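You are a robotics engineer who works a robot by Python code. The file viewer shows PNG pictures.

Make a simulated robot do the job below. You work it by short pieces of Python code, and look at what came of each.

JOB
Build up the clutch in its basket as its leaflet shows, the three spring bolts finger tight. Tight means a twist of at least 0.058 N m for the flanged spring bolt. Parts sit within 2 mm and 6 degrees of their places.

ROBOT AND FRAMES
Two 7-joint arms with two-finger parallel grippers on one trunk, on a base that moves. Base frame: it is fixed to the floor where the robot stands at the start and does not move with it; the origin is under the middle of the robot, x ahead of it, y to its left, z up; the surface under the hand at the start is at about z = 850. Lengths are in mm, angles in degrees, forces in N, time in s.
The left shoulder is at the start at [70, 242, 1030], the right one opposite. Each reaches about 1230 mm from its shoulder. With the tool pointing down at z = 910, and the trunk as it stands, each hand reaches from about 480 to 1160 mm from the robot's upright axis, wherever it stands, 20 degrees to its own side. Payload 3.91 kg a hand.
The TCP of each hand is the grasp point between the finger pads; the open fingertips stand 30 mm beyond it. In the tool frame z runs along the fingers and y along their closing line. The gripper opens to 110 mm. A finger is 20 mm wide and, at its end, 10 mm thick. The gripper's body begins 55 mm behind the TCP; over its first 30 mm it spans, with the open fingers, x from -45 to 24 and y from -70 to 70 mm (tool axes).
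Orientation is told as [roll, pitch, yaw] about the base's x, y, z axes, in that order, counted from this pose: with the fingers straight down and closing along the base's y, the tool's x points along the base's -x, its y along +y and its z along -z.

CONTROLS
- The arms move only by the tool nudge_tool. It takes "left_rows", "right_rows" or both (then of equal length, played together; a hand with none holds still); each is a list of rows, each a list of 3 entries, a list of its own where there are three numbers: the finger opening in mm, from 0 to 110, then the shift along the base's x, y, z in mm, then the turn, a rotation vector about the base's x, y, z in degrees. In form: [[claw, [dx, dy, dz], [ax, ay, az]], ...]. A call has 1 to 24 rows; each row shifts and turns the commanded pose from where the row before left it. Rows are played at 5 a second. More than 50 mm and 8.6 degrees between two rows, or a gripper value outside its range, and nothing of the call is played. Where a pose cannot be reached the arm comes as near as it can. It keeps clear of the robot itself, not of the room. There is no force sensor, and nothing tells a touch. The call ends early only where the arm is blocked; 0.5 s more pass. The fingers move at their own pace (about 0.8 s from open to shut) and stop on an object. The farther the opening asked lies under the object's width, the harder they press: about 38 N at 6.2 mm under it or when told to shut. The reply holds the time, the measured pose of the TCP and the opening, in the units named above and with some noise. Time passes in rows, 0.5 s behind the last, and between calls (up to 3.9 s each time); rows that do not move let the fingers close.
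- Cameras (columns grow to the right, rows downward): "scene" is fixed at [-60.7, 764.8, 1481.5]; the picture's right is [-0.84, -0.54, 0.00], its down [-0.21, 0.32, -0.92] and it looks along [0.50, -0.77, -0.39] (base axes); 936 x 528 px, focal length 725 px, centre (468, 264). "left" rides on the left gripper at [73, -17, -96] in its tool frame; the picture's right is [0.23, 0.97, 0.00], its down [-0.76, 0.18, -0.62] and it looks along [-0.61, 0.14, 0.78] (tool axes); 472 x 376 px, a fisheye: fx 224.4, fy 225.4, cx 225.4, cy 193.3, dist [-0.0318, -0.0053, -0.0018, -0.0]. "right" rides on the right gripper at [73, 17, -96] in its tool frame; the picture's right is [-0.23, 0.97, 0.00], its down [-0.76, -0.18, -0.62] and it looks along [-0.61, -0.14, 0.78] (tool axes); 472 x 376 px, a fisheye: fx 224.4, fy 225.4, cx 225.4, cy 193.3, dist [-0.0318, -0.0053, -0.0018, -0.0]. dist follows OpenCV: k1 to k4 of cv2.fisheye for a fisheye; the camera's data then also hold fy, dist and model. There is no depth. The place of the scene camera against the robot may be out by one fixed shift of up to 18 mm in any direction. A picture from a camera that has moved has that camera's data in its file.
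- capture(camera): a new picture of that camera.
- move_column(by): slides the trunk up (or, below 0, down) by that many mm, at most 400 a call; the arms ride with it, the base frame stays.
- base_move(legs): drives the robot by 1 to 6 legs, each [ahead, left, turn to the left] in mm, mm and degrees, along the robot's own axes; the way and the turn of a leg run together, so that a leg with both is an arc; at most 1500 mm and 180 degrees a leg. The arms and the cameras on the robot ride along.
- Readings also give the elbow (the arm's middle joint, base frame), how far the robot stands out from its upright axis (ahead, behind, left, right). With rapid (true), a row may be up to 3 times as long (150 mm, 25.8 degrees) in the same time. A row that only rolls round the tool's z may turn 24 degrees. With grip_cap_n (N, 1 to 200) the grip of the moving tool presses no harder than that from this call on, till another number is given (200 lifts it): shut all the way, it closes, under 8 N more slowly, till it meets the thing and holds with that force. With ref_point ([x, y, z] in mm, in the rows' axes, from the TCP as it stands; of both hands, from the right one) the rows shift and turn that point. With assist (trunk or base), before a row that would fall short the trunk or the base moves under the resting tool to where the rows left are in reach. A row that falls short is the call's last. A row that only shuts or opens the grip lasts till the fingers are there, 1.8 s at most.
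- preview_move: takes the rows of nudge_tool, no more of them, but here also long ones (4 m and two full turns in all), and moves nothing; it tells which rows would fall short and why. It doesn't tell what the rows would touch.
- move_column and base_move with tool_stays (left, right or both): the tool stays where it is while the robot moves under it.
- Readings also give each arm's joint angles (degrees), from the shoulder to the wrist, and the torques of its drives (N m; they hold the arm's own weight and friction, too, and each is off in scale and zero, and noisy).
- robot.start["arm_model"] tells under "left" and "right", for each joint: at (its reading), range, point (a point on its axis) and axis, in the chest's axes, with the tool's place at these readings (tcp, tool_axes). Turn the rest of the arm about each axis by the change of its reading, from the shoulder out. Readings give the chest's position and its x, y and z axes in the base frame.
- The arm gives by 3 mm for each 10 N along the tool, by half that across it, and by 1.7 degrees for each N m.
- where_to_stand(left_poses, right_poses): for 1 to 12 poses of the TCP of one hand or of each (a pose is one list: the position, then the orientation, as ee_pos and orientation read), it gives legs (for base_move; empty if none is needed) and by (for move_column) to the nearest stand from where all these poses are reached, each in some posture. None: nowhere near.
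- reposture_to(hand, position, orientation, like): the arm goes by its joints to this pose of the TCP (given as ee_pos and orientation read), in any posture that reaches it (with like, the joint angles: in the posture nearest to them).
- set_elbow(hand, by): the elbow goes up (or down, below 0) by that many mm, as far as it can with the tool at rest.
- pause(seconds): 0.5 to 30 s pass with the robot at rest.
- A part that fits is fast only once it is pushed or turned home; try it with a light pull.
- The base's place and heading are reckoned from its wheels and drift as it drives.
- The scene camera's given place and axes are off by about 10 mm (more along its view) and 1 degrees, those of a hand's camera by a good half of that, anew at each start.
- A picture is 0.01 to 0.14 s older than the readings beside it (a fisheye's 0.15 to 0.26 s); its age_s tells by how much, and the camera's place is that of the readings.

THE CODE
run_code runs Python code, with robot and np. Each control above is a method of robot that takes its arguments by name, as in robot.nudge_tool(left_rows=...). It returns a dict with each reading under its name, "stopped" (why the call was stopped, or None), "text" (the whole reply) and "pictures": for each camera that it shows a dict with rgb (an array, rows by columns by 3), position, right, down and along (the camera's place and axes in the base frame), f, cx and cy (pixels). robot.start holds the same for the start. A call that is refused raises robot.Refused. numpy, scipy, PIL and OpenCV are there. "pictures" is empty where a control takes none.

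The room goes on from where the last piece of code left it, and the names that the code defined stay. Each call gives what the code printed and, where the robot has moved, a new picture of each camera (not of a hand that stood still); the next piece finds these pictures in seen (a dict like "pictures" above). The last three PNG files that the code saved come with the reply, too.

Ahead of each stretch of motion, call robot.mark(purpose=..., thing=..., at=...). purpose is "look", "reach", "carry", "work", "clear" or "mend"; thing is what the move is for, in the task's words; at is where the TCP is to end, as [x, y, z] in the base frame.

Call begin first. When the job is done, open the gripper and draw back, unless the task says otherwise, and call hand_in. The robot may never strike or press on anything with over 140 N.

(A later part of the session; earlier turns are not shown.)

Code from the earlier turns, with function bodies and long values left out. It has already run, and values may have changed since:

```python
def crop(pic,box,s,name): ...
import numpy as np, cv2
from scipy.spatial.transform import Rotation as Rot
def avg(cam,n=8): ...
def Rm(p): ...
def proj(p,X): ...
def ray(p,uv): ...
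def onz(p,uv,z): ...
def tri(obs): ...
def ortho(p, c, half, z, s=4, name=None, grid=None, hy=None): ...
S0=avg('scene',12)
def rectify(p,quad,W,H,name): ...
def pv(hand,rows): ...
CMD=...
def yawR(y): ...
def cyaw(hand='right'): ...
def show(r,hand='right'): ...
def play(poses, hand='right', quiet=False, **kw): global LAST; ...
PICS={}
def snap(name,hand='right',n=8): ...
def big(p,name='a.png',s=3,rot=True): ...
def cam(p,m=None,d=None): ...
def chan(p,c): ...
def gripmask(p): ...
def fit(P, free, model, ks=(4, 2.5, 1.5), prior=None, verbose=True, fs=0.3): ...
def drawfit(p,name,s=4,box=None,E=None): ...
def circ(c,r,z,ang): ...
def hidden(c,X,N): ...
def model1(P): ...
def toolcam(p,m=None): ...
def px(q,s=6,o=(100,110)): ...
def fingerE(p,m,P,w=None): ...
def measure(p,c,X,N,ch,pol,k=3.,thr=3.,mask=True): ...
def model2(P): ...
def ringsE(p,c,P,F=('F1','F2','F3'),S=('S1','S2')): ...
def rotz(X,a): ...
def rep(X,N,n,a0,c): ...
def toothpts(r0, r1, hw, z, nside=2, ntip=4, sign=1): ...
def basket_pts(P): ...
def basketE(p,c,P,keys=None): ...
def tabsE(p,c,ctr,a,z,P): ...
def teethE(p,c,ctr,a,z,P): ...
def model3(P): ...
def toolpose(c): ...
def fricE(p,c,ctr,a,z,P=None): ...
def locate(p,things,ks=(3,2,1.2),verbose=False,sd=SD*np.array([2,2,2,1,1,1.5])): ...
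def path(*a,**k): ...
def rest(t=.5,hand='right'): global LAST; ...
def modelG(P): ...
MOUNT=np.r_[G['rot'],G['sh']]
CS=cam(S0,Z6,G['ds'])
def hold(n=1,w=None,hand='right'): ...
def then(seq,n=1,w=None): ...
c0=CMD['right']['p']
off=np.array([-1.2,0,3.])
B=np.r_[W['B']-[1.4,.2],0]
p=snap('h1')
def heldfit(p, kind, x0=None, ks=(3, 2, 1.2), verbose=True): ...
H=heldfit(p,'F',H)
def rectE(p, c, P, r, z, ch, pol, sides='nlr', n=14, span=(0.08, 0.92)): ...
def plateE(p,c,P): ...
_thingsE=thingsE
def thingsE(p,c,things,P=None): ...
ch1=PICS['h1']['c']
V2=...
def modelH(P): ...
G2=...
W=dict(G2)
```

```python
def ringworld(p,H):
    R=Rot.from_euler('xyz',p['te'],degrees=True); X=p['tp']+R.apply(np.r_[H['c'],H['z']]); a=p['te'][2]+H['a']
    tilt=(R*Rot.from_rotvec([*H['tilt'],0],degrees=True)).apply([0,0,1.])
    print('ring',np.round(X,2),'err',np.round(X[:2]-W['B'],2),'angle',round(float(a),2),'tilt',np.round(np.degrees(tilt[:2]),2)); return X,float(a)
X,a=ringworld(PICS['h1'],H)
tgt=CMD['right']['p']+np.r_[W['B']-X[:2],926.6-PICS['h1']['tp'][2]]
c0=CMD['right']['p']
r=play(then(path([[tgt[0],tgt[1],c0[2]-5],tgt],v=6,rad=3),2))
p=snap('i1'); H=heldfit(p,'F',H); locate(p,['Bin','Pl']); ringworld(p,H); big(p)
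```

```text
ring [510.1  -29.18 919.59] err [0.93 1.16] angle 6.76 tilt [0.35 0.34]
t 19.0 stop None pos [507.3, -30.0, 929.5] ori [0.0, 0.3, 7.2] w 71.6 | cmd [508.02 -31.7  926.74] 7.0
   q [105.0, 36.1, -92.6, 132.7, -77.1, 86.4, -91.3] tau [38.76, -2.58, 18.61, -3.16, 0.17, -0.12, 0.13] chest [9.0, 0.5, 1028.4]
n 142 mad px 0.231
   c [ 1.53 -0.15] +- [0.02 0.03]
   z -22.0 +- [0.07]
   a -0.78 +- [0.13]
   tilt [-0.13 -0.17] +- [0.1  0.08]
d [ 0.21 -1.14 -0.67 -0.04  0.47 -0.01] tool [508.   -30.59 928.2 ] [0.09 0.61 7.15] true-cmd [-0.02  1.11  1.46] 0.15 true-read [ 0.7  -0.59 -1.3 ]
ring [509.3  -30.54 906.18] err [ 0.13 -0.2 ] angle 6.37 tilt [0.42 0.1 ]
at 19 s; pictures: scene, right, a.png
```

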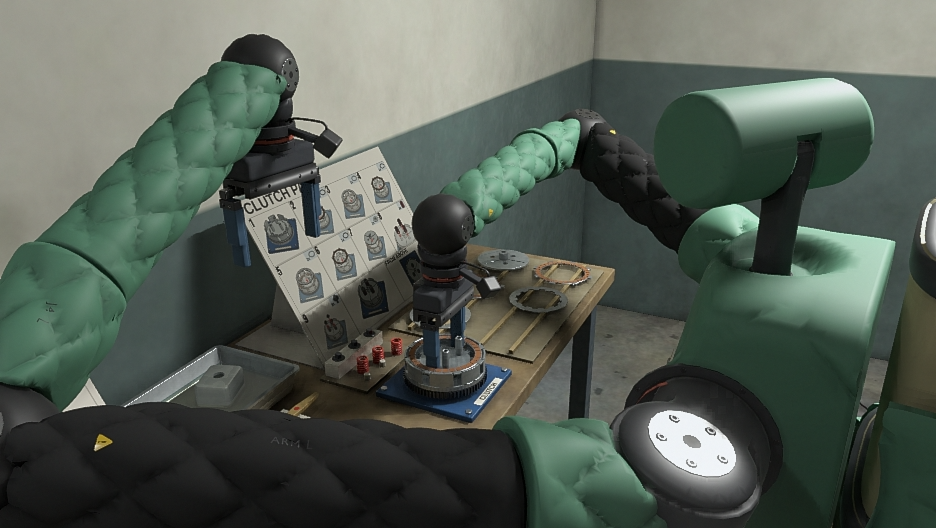

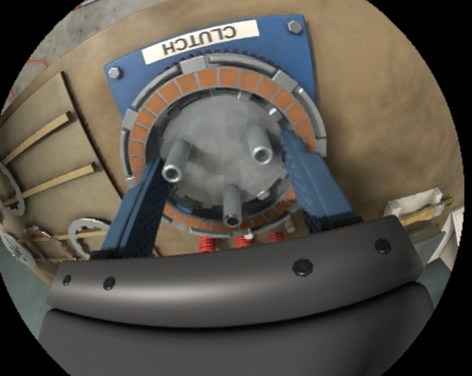

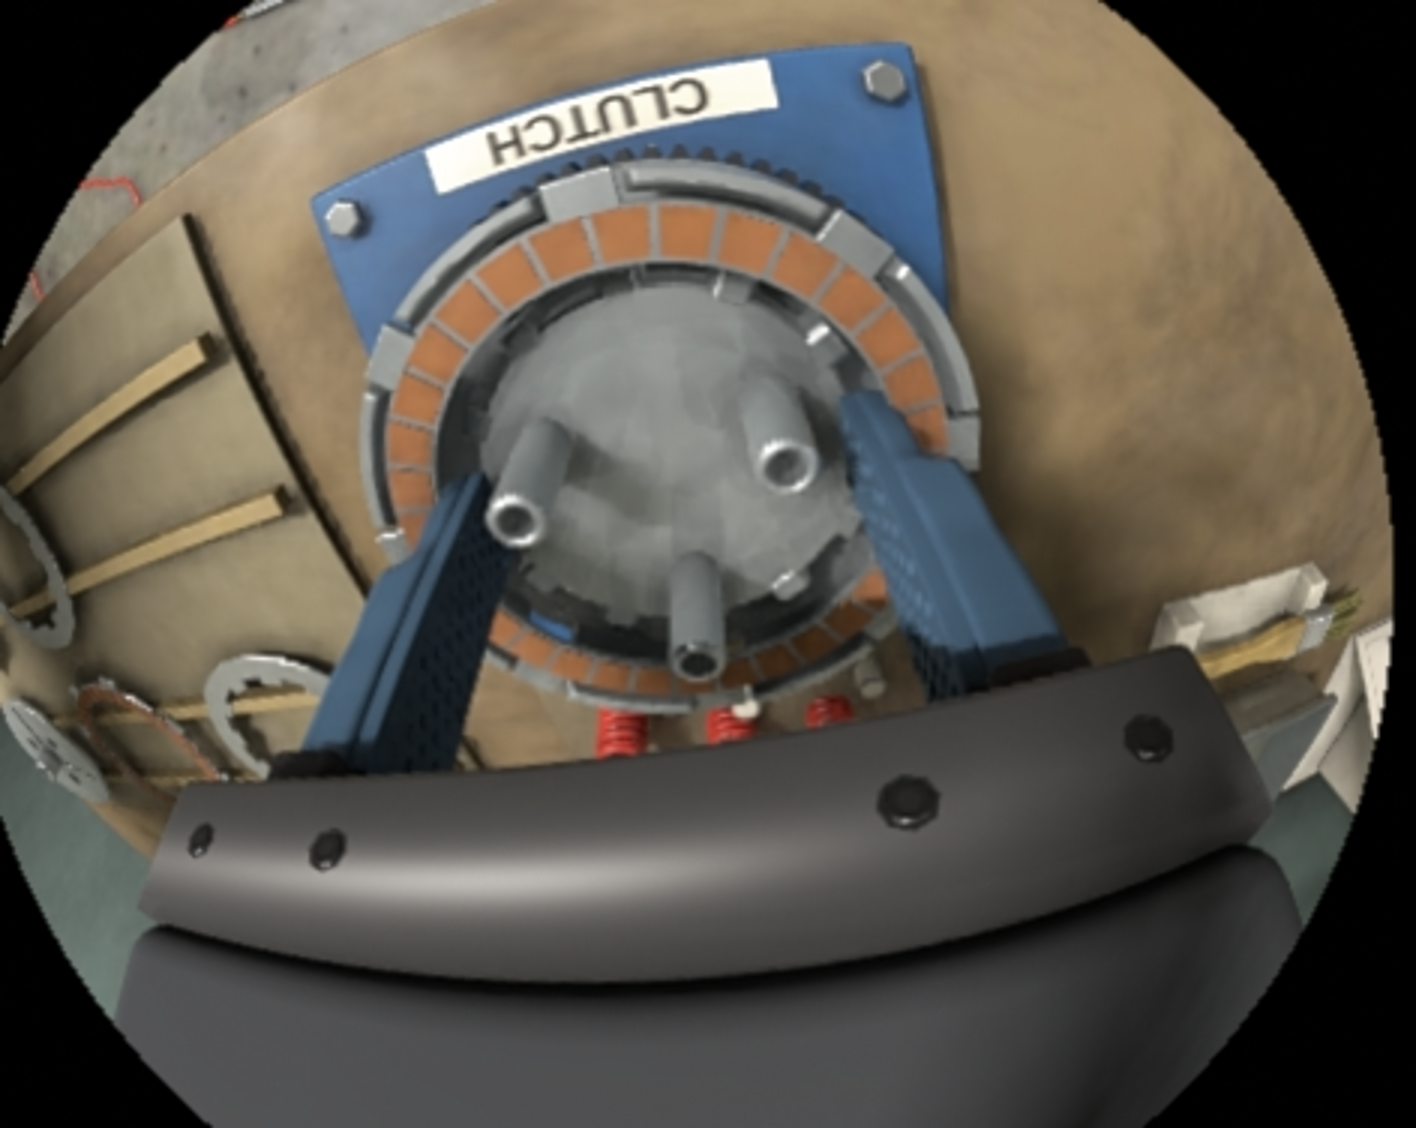

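```python
c0=CMD['right']['p'].copy()
seq=[(c0-[0,0,2.],7,76.),(c0-[0,0,2.],7,76.)]
play(seq,quiet=True)
robot.mark(purpose='clear',thing='first friction plate',at=[508,-30,975])
r=play(hold(3,w=63))
p=snap('j1'); locate(p,['Bin','Pl']); big(p)
Q=fit(dict(c=W['B'].copy(),z=888.,a=7.),['c','z','a'],lambda Q:fricE(p,p['c'],Q['c'],Q['a'],Q['z'])[:2],ks=(5,3,1.5)); drawfit(p,'b.png',5,(100,30,340,250))
```

```text
t 21.0 stop None pos [507.1, -32.4, 928.7] ori [0.0, 0.0, 7.2] w 62.7 | cmd [508.02 -31.7  924.74] 7.0
   q [104.9, 36.2, -92.6, 132.8, -77.4, 86.4, -91.1] tau [36.08, -2.07, 17.46, -4.47, -0.15, -0.53, -0.07] chest [8.7, 0.5, 1028.4]
d [-0.19  0.78 -0.2  -0.03  0.23 -0.11] tool [507.6  -31.48 927.65] [0.06 0.21 6.95] true-cmd [-0.43  0.22  2.91] -0.05 true-read [ 0.5   0.92 -1.05]
n 110 mad px 0.183
   c [509.41 -29.92] +- [0.02 0.02]
   z 886.64 +- [0.05]
   a 7.0 +- [0.]
at 21 s; pictures: scene, right, a.png, b.png
```

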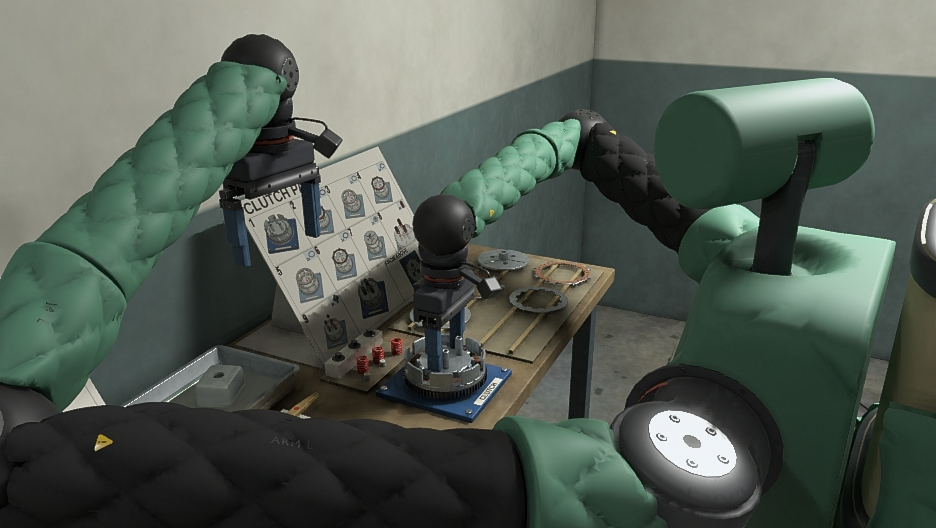

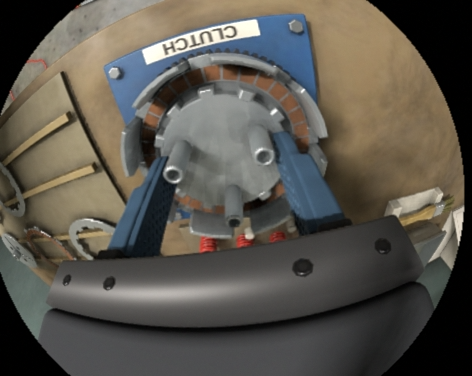

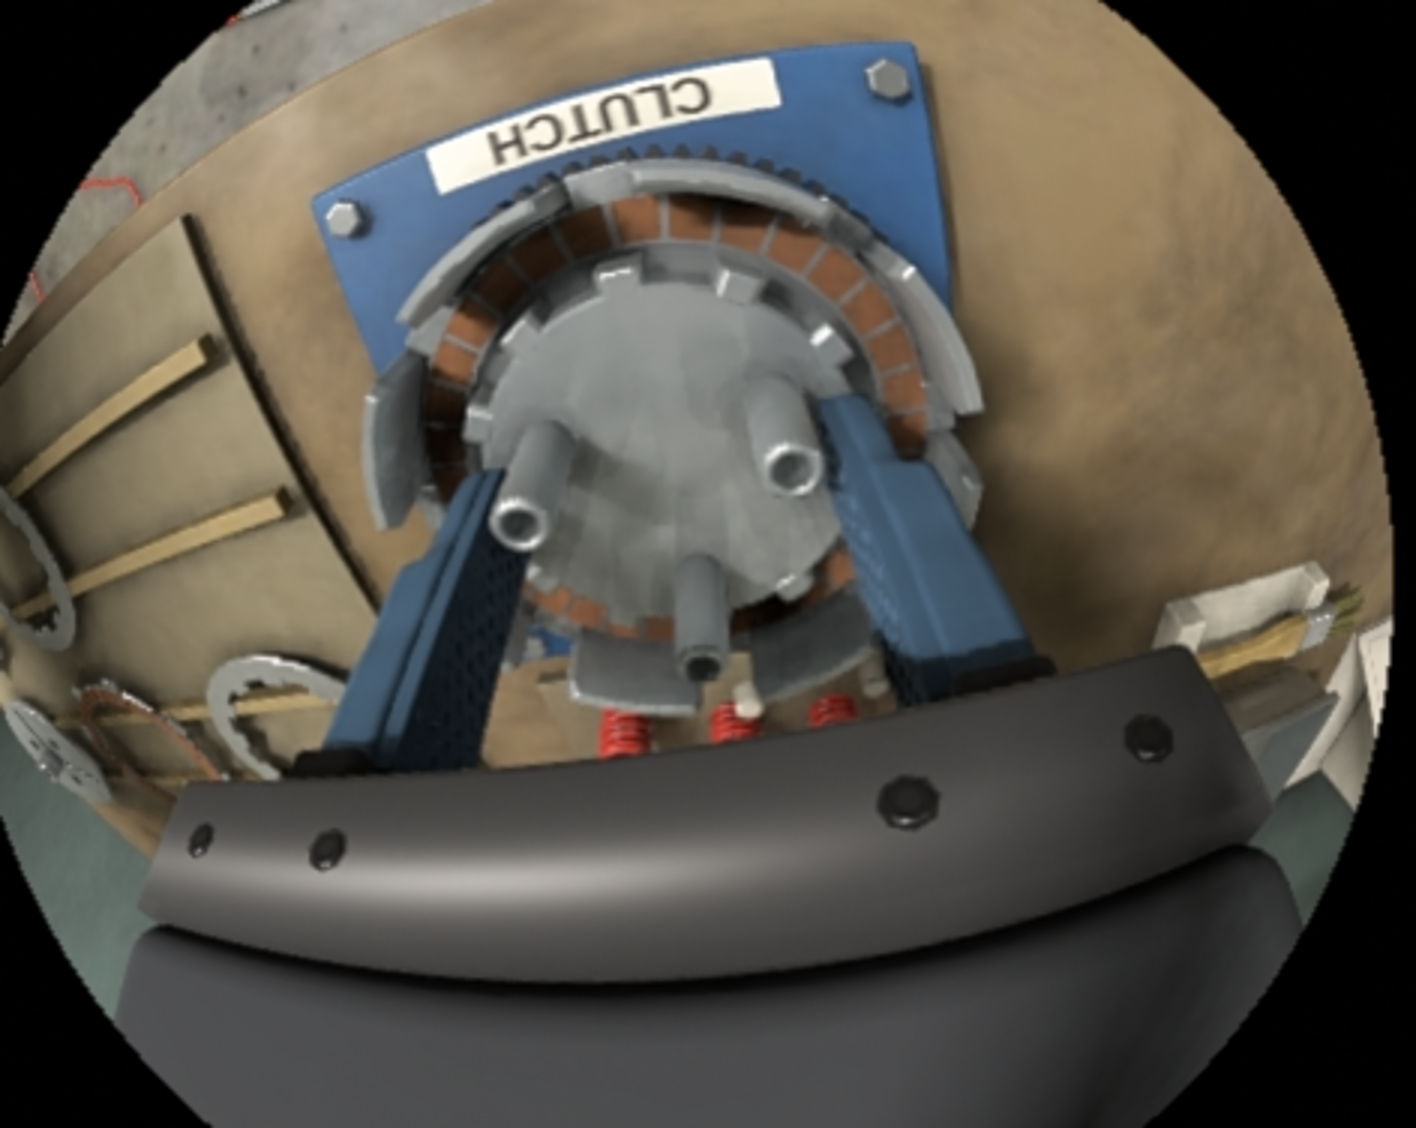

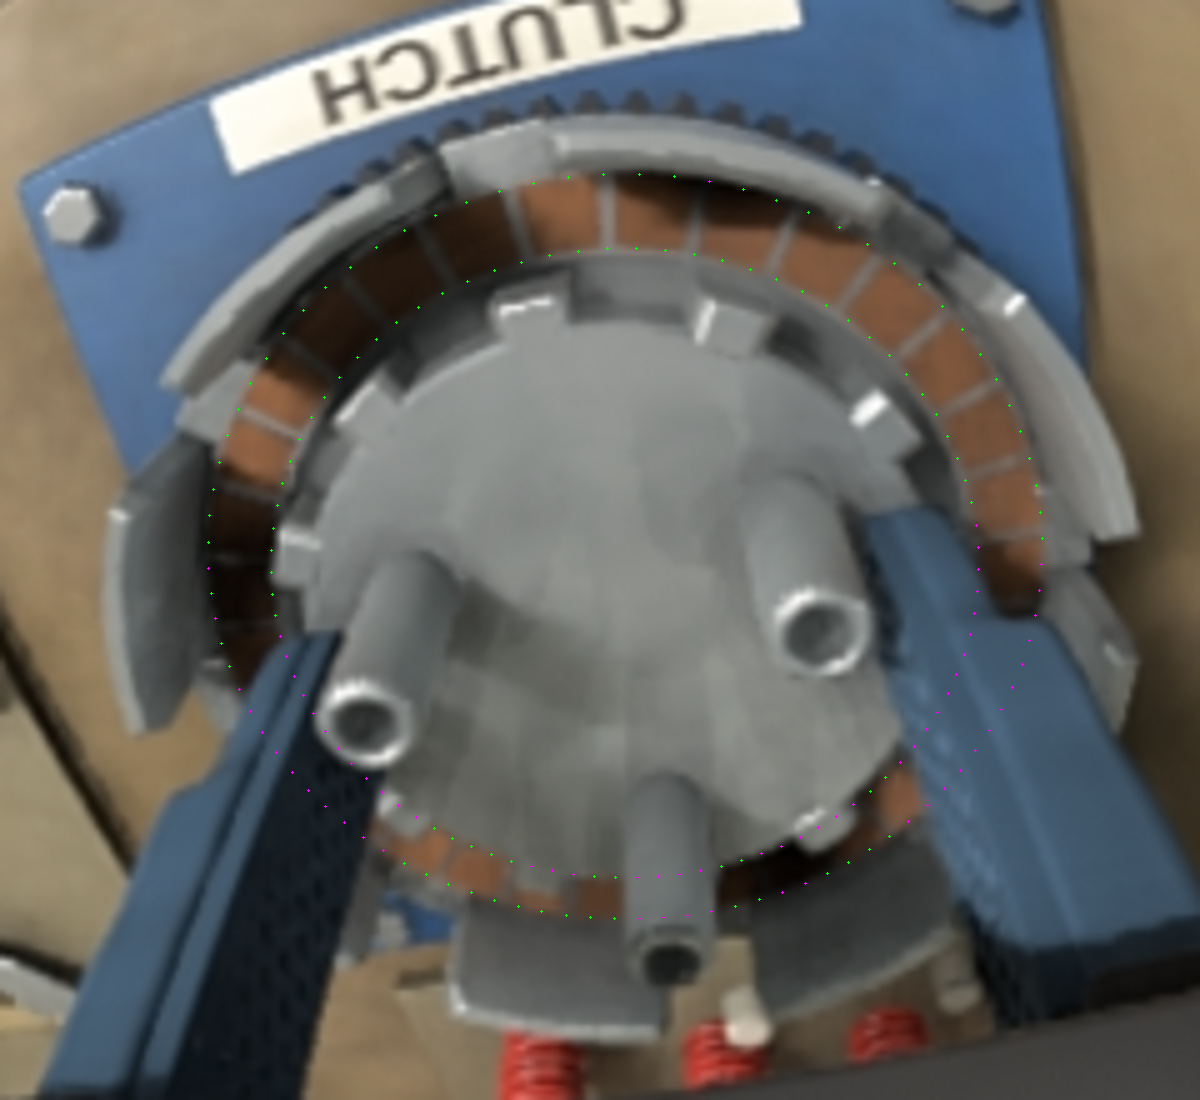

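```python
STACK=[886.64]
c0=CMD['right']['p'].copy(); S=W['S1']
robot.mark(purpose='reach',thing='first steel plate',at=[642,-206,888])
r=play(then(path([[c0[0],c0[1],985],[S[0]+.7,S[1],950],[S[0]+.7,S[1],903]],yaw=10.06,w=55,rad=28,v=34,yr=(.2,.9),wr=(.3,.7)),2))
p=snap('s1'); locate(p,['S1'],verbose=True); drawfit(p,'a.png',3)
```

```text
t 24.6 stop None pos [640.8, -205.2, 904.8] ori [-0.1, 0.3, 10.2] w 54.9 | cmd [ 642.43 -206.11  903.  ] 10.06
   q [101.5, 53.6, -95.0, 122.4, -82.2, 90.0, -121.6] tau [37.07, -2.97, 20.06, -2.09, 0.12, -0.03, 0.07] chest [8.1, -0.3, 1027.9]
n 129 mad px 0.241
   d [ 0.77 -2.92  0.55 -0.02  0.05 -0.  ] +- [0.16 0.21 0.14 0.07 0.07 0.08]
d [ 0.77 -2.92  0.55 -0.02  0.05 -0.  ] tool [ 640.86 -207.63  904.22] [ 0.07  0.33 10.11] true-cmd [-1.57 -1.52  1.22] 0.05 true-read [ 0.06 -2.43 -0.58]
at 25 s; pictures: scene, right, a.png
```

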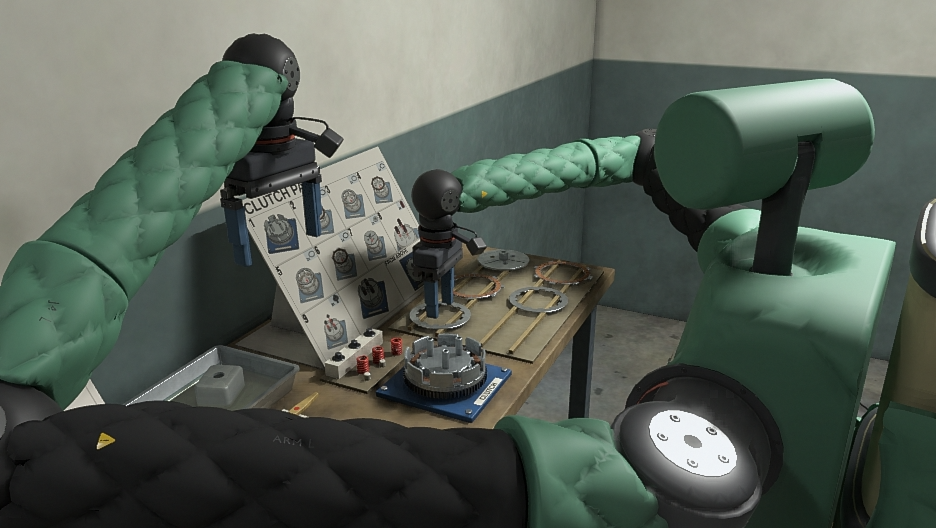

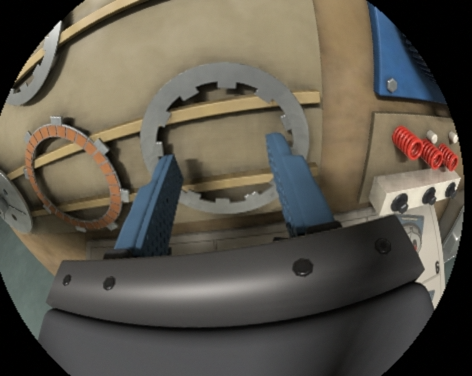

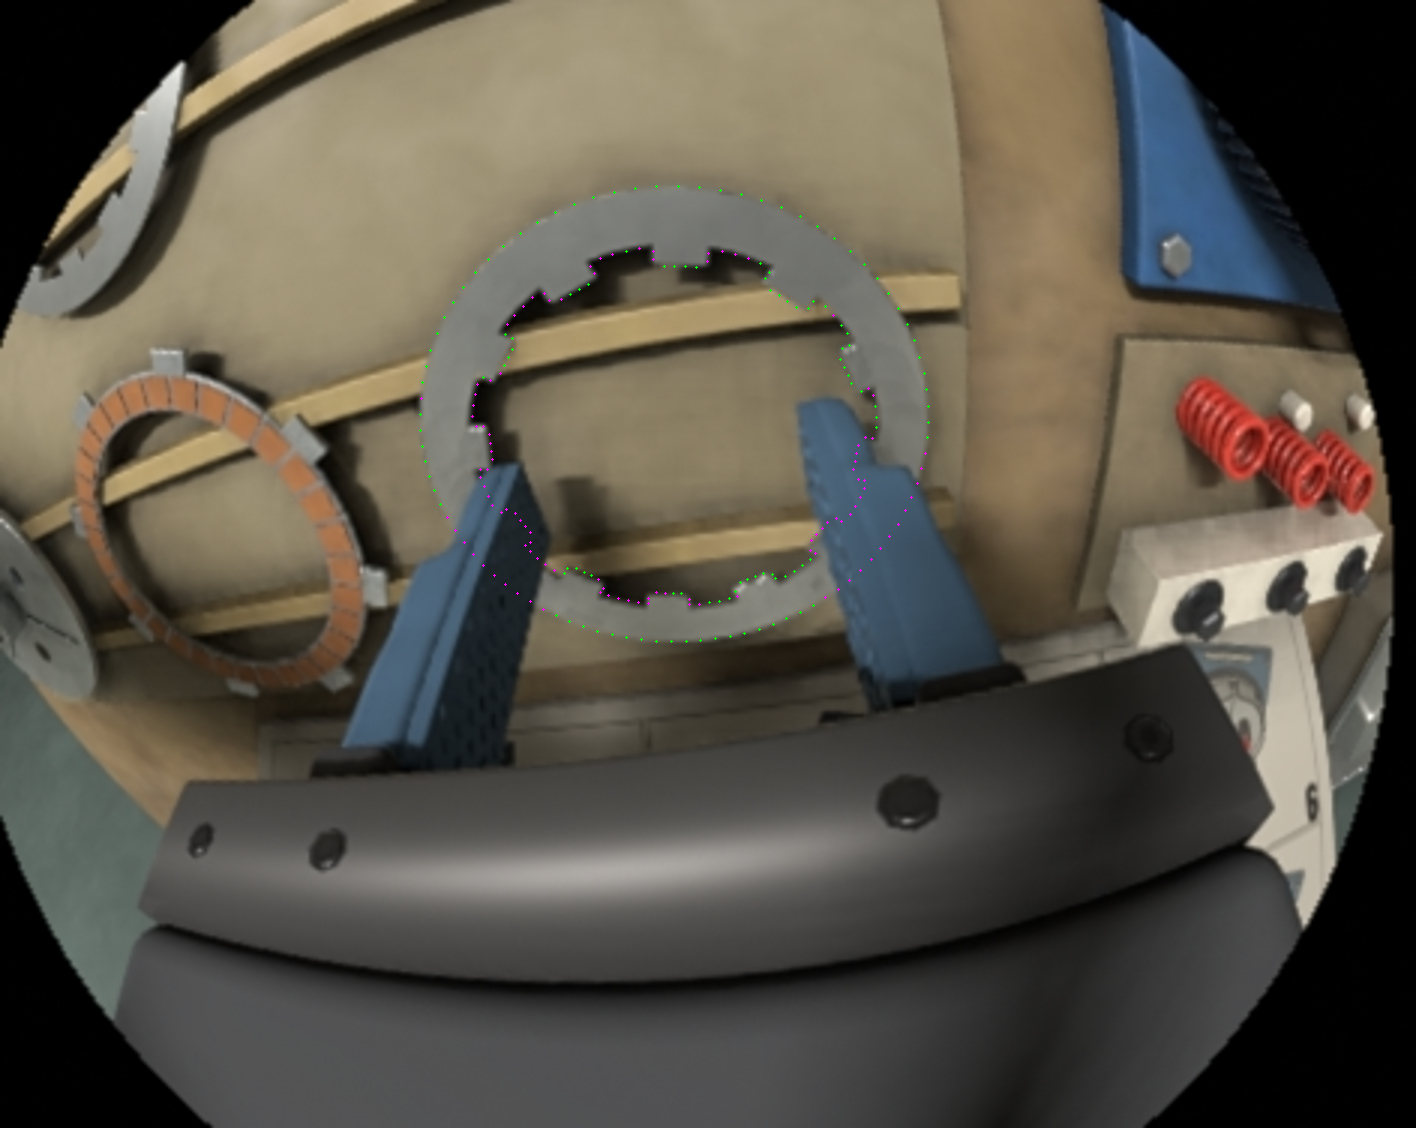

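```python
c0=CMD['right']['p'].copy(); tgt=c0+np.r_[W['S1'],887.4]-p['tp']+[.4,0,0]
r=play(then(then(path([[tgt[0],tgt[1],c0[2]-6],tgt],v=7,rad=3),1),3,w=67))
p=snap('g2')
def heldfit(p,kind,x0=None,ks=(3,2,1.2),verbose=True,free=('c','z','a','tilt')):
    tc=toolcam(p); D=np.diag([-1,1,-1.]); c0=dict(tc); c0['position']=D@tc['position']; c0['right'],c0['down'],c0['along']=Rm(tc)@D
    def mk(Q):
        R=Rot.from_rotvec([*Q['tilt'],0],degrees=True).as_matrix(); c=dict(c0); o=np.r_[Q['c'],Q['z']]
        c['position']=(c0['position']-o)@R; c['right'],c['down'],c['along']=Rm(c0)@R
        if kind=='F': return fricE(p,c,(0,0),Q['a'],0.)
        E=teethE(p,c,(0,0),Q['a'],0.,W)
        return [(e[0],e[1],e[2],e[3],'gray',0) for e in E]+(E if kind=='S0' else [])
    return fit(x0,list(free),mk,ks=ks,verbose=verbose,prior=lambda Q:Q['tilt']/1.)
H=heldfit(p,'S0',dict(c=[0,0],z=-24.5,a=-15,tilt=[0,0])); drawfit(p,'a.png',5,(100,30,340,250))
```

```text
t 31.1 stop None pos [642.0, -202.2, 887.8] ori [0.2, -0.1, 10.0] w 61.6 | cmd [ 643.7  -204.58  886.18] 10.06
   q [100.2, 53.5, -95.3, 122.5, -83.8, 88.8, -121.4] tau [38.65, -3.37, 21.11, -1.77, 0.08, 0.07, -0.09] chest [8.2, -0.3, 1027.9]
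n 239 mad px 0.456
   c [-0.81 -0.21] +- [0.05 0.06]
   z -24.75 +- [0.11]
   a -14.58 +- [0.09]
   tilt [-0.11 -0.32] +- [0.18 0.13]
at 31 s; pictures: scene, right, a.png
```

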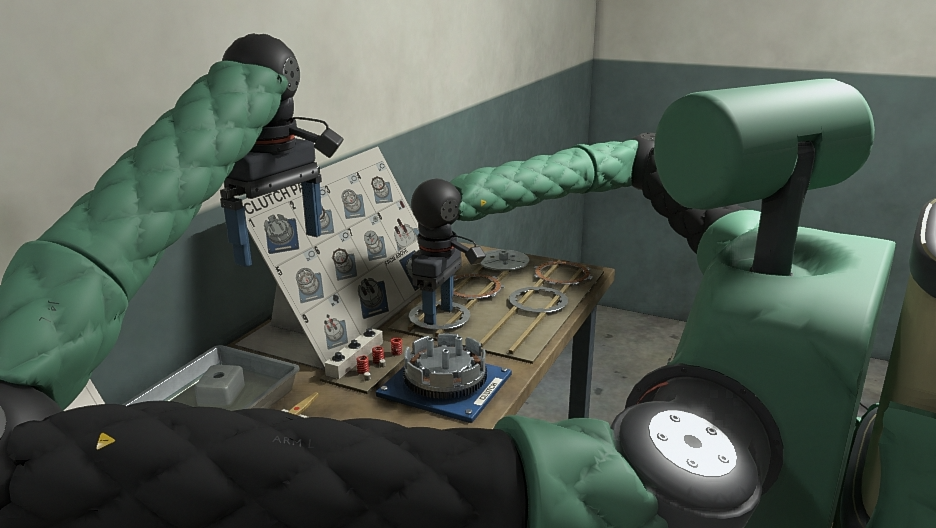

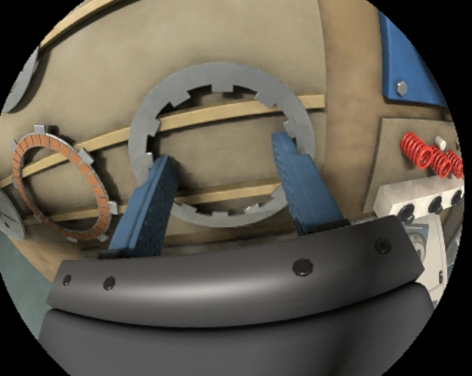

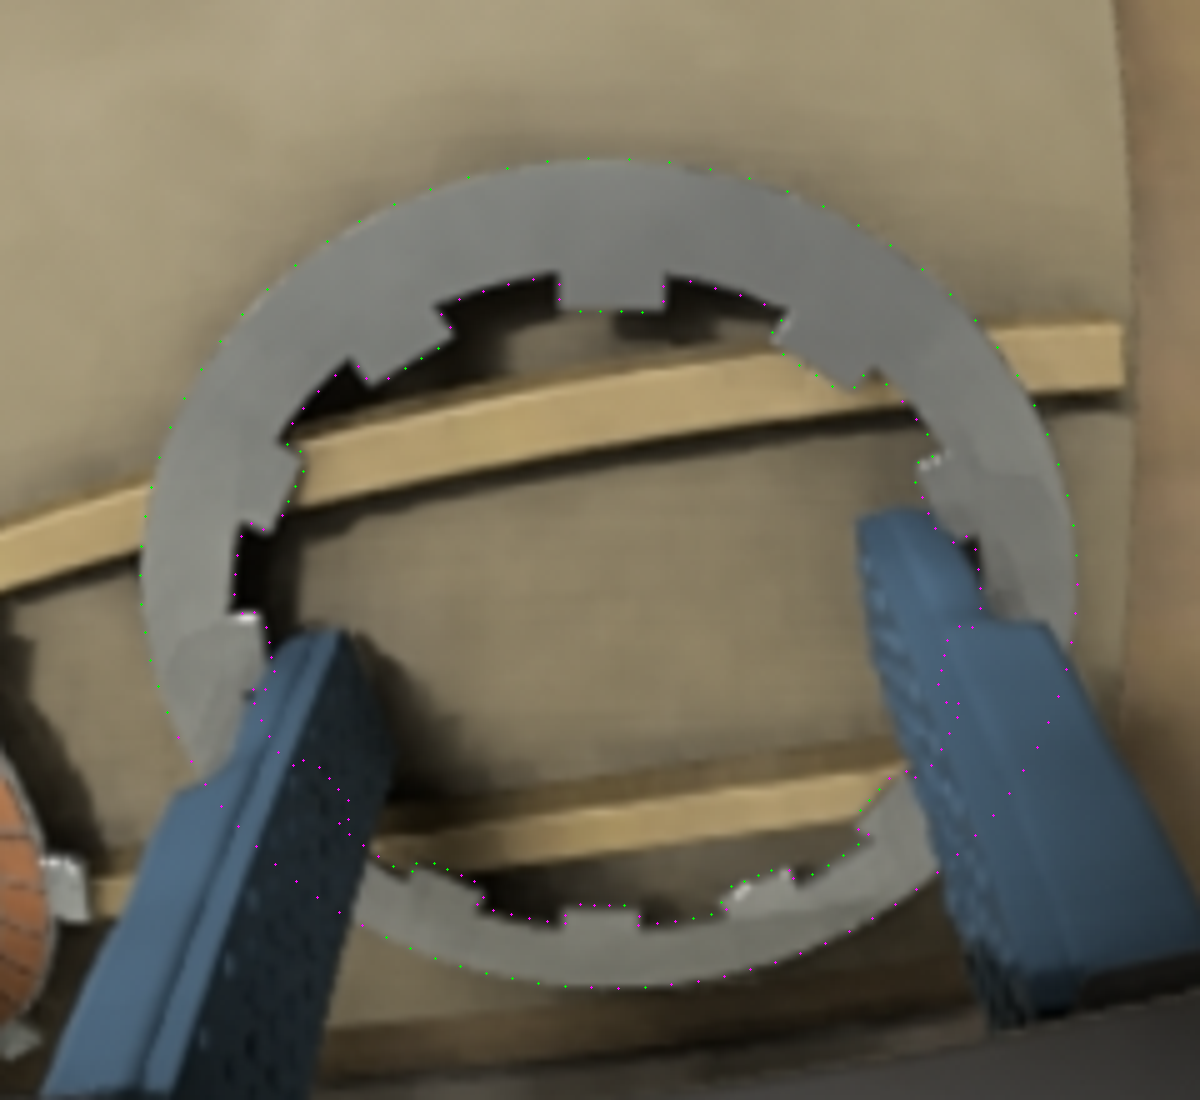

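```python
def heldcam(p,Q):
    tc=toolcam(p); D=np.diag([-1,1,-1.]); R=Rot.from_rotvec([*Q['tilt'],0],degrees=True).as_matrix(); c=dict(tc); o=np.r_[Q['c'],Q['z']]
    c['position']=(D@tc['position']-o)@R; c['right'],c['down'],c['along']=Rm(tc)@D@R; return c
def mkS(Q,p):
    E=teethE(p,heldcam(p,Q),(0,0),Q['a'],0.,Q); return [(e[0],e[1],e[2],e[3],'gray',0) for e in E[:2]]+[E[2]]
Q=fit(dict(W,**H),['c','z','a','tilt','rk','hk','ts'],lambda Q:mkS(Q,p),ks=(2,1.5,1.2),prior=lambda Q:Q['tilt']/.5); drawfit(p,'a.png',5,(100,30,340,250))
for k in('rk','hk','ts'): W[k]=Q[k]
H={k:Q[k] for k in('c','z','a','tilt')}
def carry_to_basket(H,ang,zh=943.,off=np.array([-.3,.8,.5])):
    c0=CMD['right']['p'].copy(); yaw=float(ang-H['a']); B=np.r_[W['B']-rotz(np.r_[H['c'],0],yaw)[:2]+[.2,0],0]-off
    return play(then(path([[c0[0],c0[1],980],B+[0,0,980],B+[0,0,zh]],yaw=yaw-.1,rad=30,v=34,yr=(.1,.8)),2))
robot.mark(purpose='carry',thing='first steel plate',at=[510,-30,928])
r=carry_to_basket(H,7-15.)
p=snap('h2'); locate(p,['Bin','Pl'],verbose=True); drawfit(p,'b.png',5,(100,0,340,250))
H2=fit(dict(W,**H),['c','z','a','tilt'],lambda Q:mkS(Q,p),ks=(1.5,1.2),prior=lambda Q:Q['tilt']/.5); drawfit(p,'c.png',5,(100,30,340,250))
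ringworld(p,H);ringworld(p,H2)
```

```text
n 148 mad px 0.189
   c [-0.73 -0.21] +- [0.02 0.02]
   z -24.85 +- [0.07]
   a -14.56 +- [0.03]
   tilt [-0.27 -0.15] +- [0.09 0.07]
   rk [45.16 41.  ] +- [0.04 0.04]
   hk 5.38 +- [0.03]
   ts -0.01 +- [0.1]
t 34.9 stop None pos [507.3, -30.7, 945.7] ori [-0.3, 0.2, 6.5] w 61.6 | cmd [510.38 -30.85 942.5 ] 6.46
   q [105.9, 36.1, -91.3, 132.4, -75.6, 87.5, -90.8] tau [39.18, -2.86, 19.28, -4.27, 0.18, -0.13, -0.04] chest [9.0, 1.3, 1028.7]
n 220 mad px 0.225
   d [ 1.14  0.8  -1.34 -0.07  0.39 -0.06] +- [0.12 0.12 0.05 0.04 0.04 0.04]
d [ 1.14  0.8  -1.34 -0.07  0.39 -0.06] tool [508.05 -29.68 944.06] [-0.12  0.38  6.49] true-cmd [-2.33  1.17  1.56] 0.03 true-read [ 0.75  1.02 -1.64]
n 125 mad px 0.316
   c [-0.84 -0.17] +- [0.06 0.05]
   z -24.54 +- [0.12]
   a -14.57 +- [0.07]
   tilt [-0.13 -0.06] +- [0.15 0.11]
ring [507.19 -30.04 919.22] err [-1.99  0.31] angle -8.07 tilt [0.18 0.41]
ring [507.08 -30.   919.52] err [-2.09  0.34] angle -8.08 tilt [0.29 0.28]
at 35 s; pictures: scene, right, a.png, b.png, c.png
```

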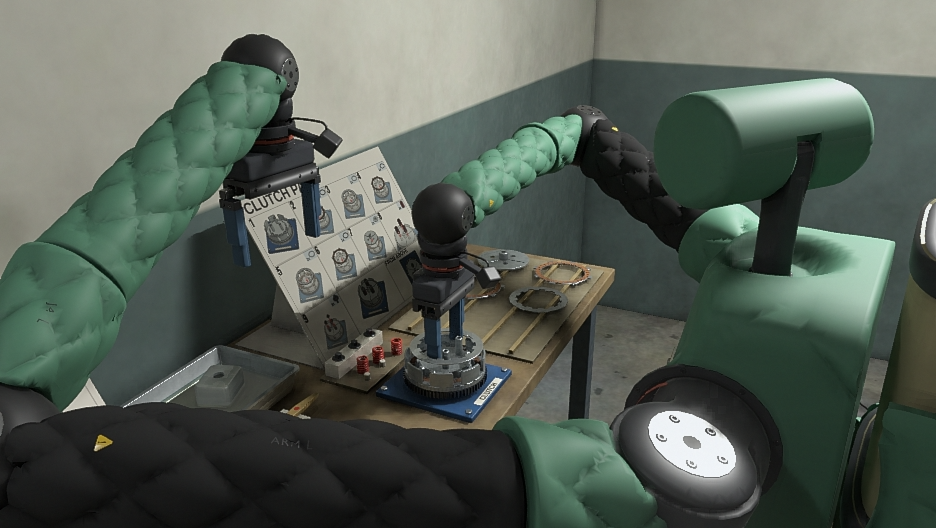

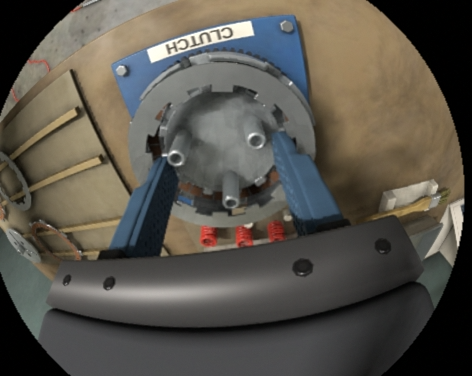

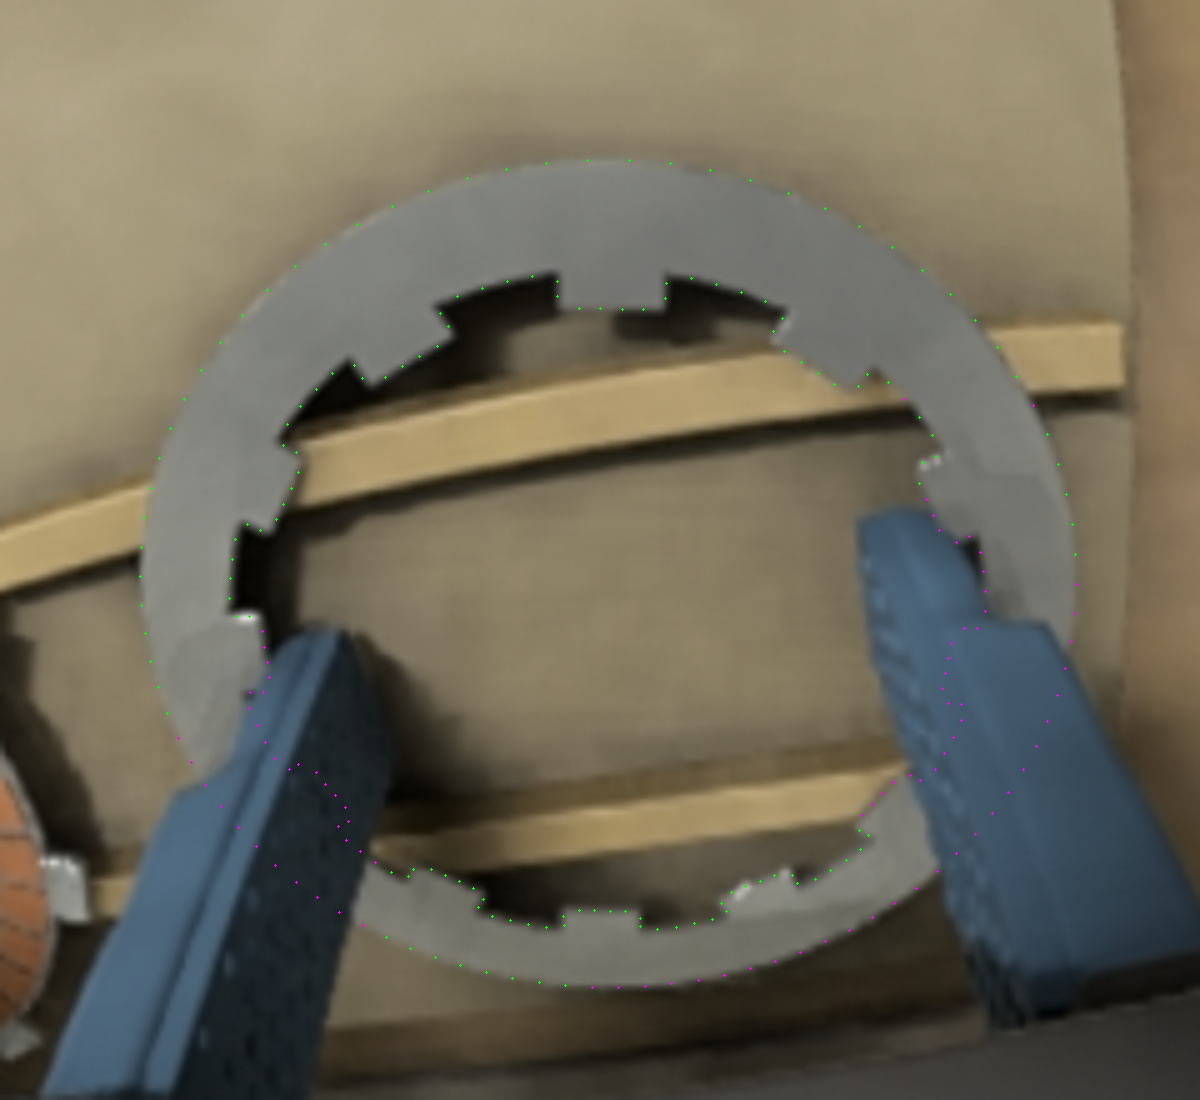

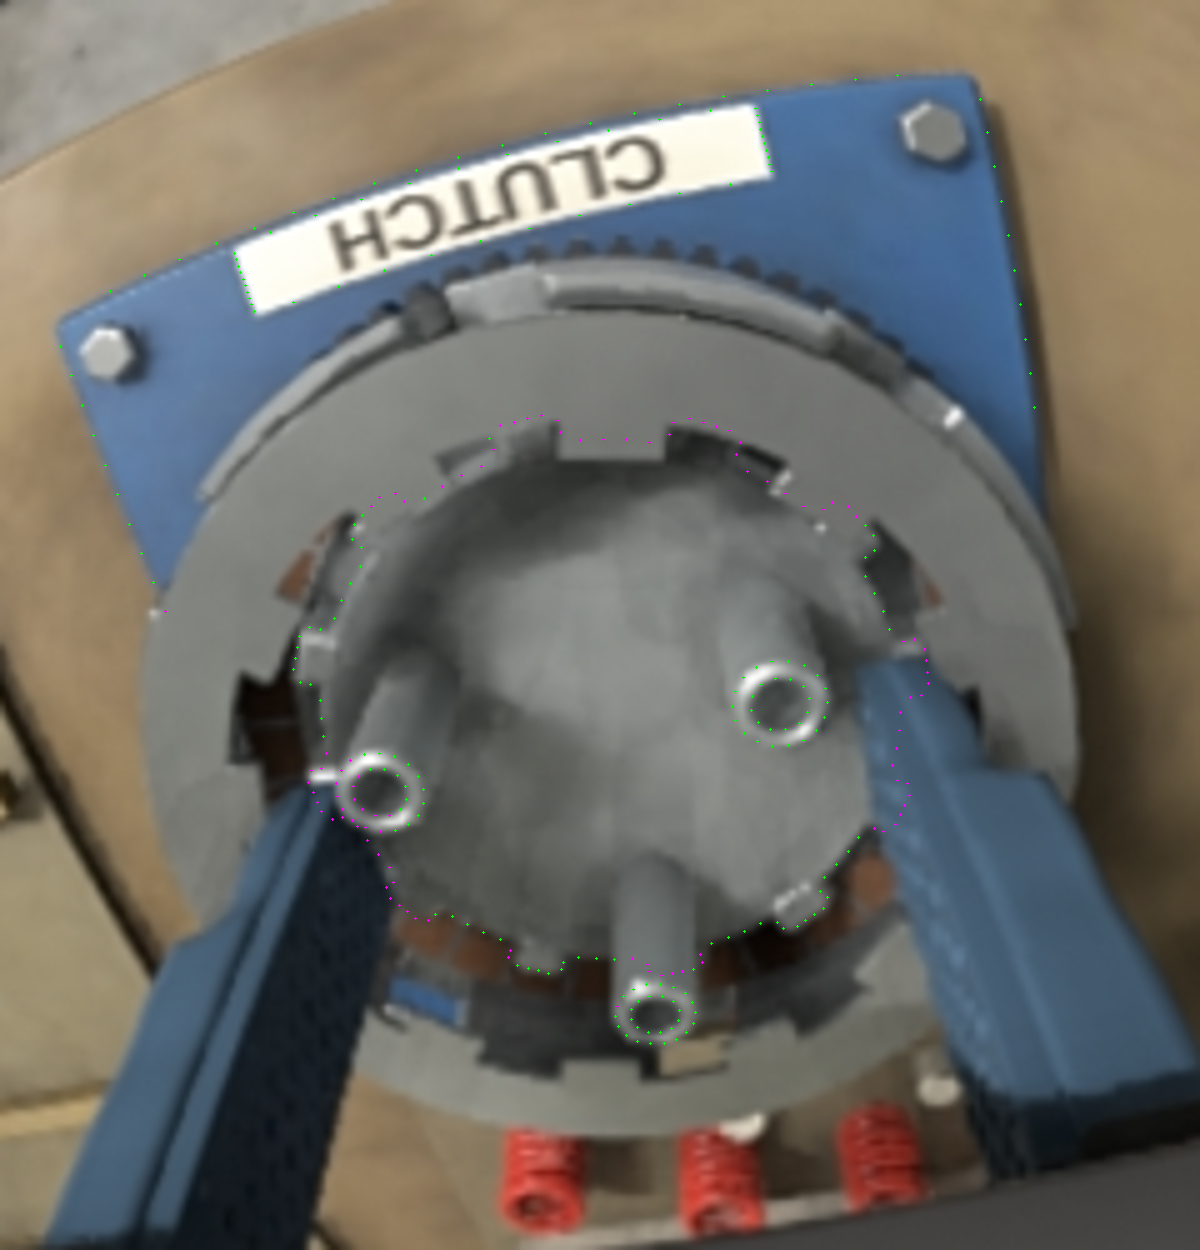

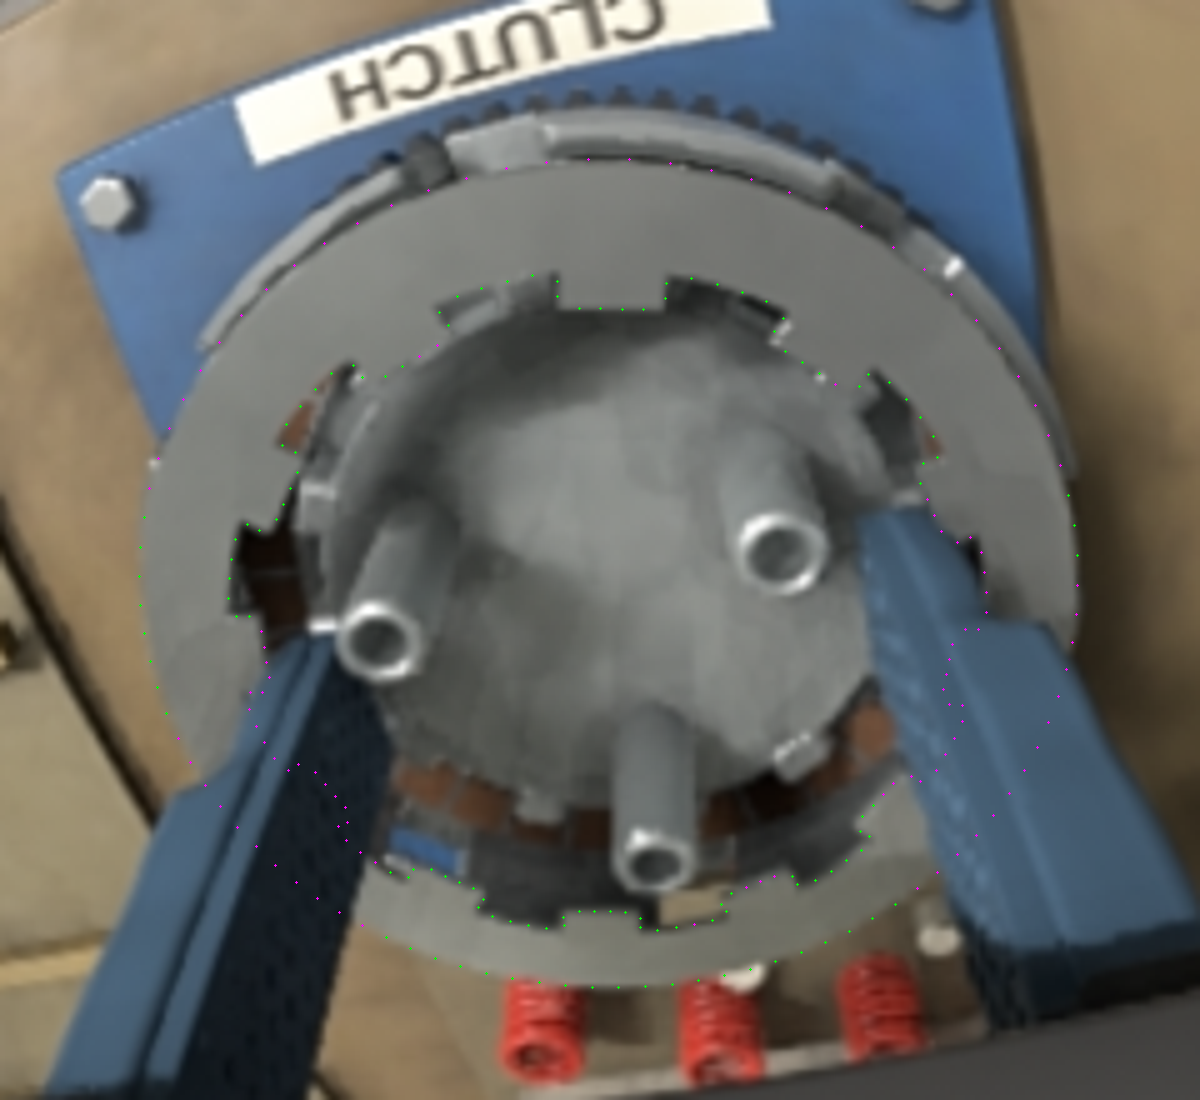

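```python
def lower(p,H,z,ang=None,v=6):
    X,a=ringworld(p,H); c0=CMD['right']['p'].copy(); tgt=c0+np.r_[W['B']-X[:2],z-p['tp'][2]]
    return play(then(path([[tgt[0],tgt[1],c0[2]-.3*(c0[2]-tgt[2])],tgt],yaw=None if ang is None else cyaw()+ang-a,v=v,rad=3,yr=(0,.5)),2))
r=lower(p,H,927.6)
p=snap('i2'); locate(p,['Bin','Pl']); H2=fit(dict(W,**H),['c','z','a','tilt'],lambda Q:mkS(Q,p),ks=(1.5,1.2),prior=lambda Q:Q['tilt']/.5)
ringworld(p,H);ringworld(p,H2); crop(p,(100,30,340,250),5,'a.png')
```

```text
ring [507.19 -30.04 919.22] err [-1.99  0.31] angle -8.07 tilt [0.18 0.41]
t 36.2 stop None pos [511.7, -29.9, 928.4] ori [-0.2, 0.1, 6.5] w 61.6 | cmd [512.36 -31.15 926.04] 6.46
   q [105.2, 36.1, -92.8, 132.3, -77.2, 86.5, -91.0] tau [37.43, -1.75, 17.79, -3.82, 0.18, -0.21, 0.0] chest [8.2, -0.2, 1027.3]
d [-0.17 -1.1  -1.68 -0.06  0.32 -0.08] tool [511.47 -30.57 927.77] [-0.11  0.41  6.5 ] true-cmd [-0.89  0.58  1.74] 0.04 true-read [-0.23 -0.67 -0.63]
n 111 mad px 0.316
   c [-0.74 -0.25] +- [0.05 0.05]
   z -24.79 +- [0.13]
   a -14.65 +- [0.07]
   tilt [-0.39 -0.07] +- [0.19 0.14]
ring [510.6  -30.93 902.93] err [ 1.43 -0.59] angle -8.06 tilt [0.22 0.41]
ring [510.6  -30.97 902.99] err [ 1.43 -0.63] angle -8.15 tilt [0.28 0.54]
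at 36 s; pictures: scene, right, a.png
```

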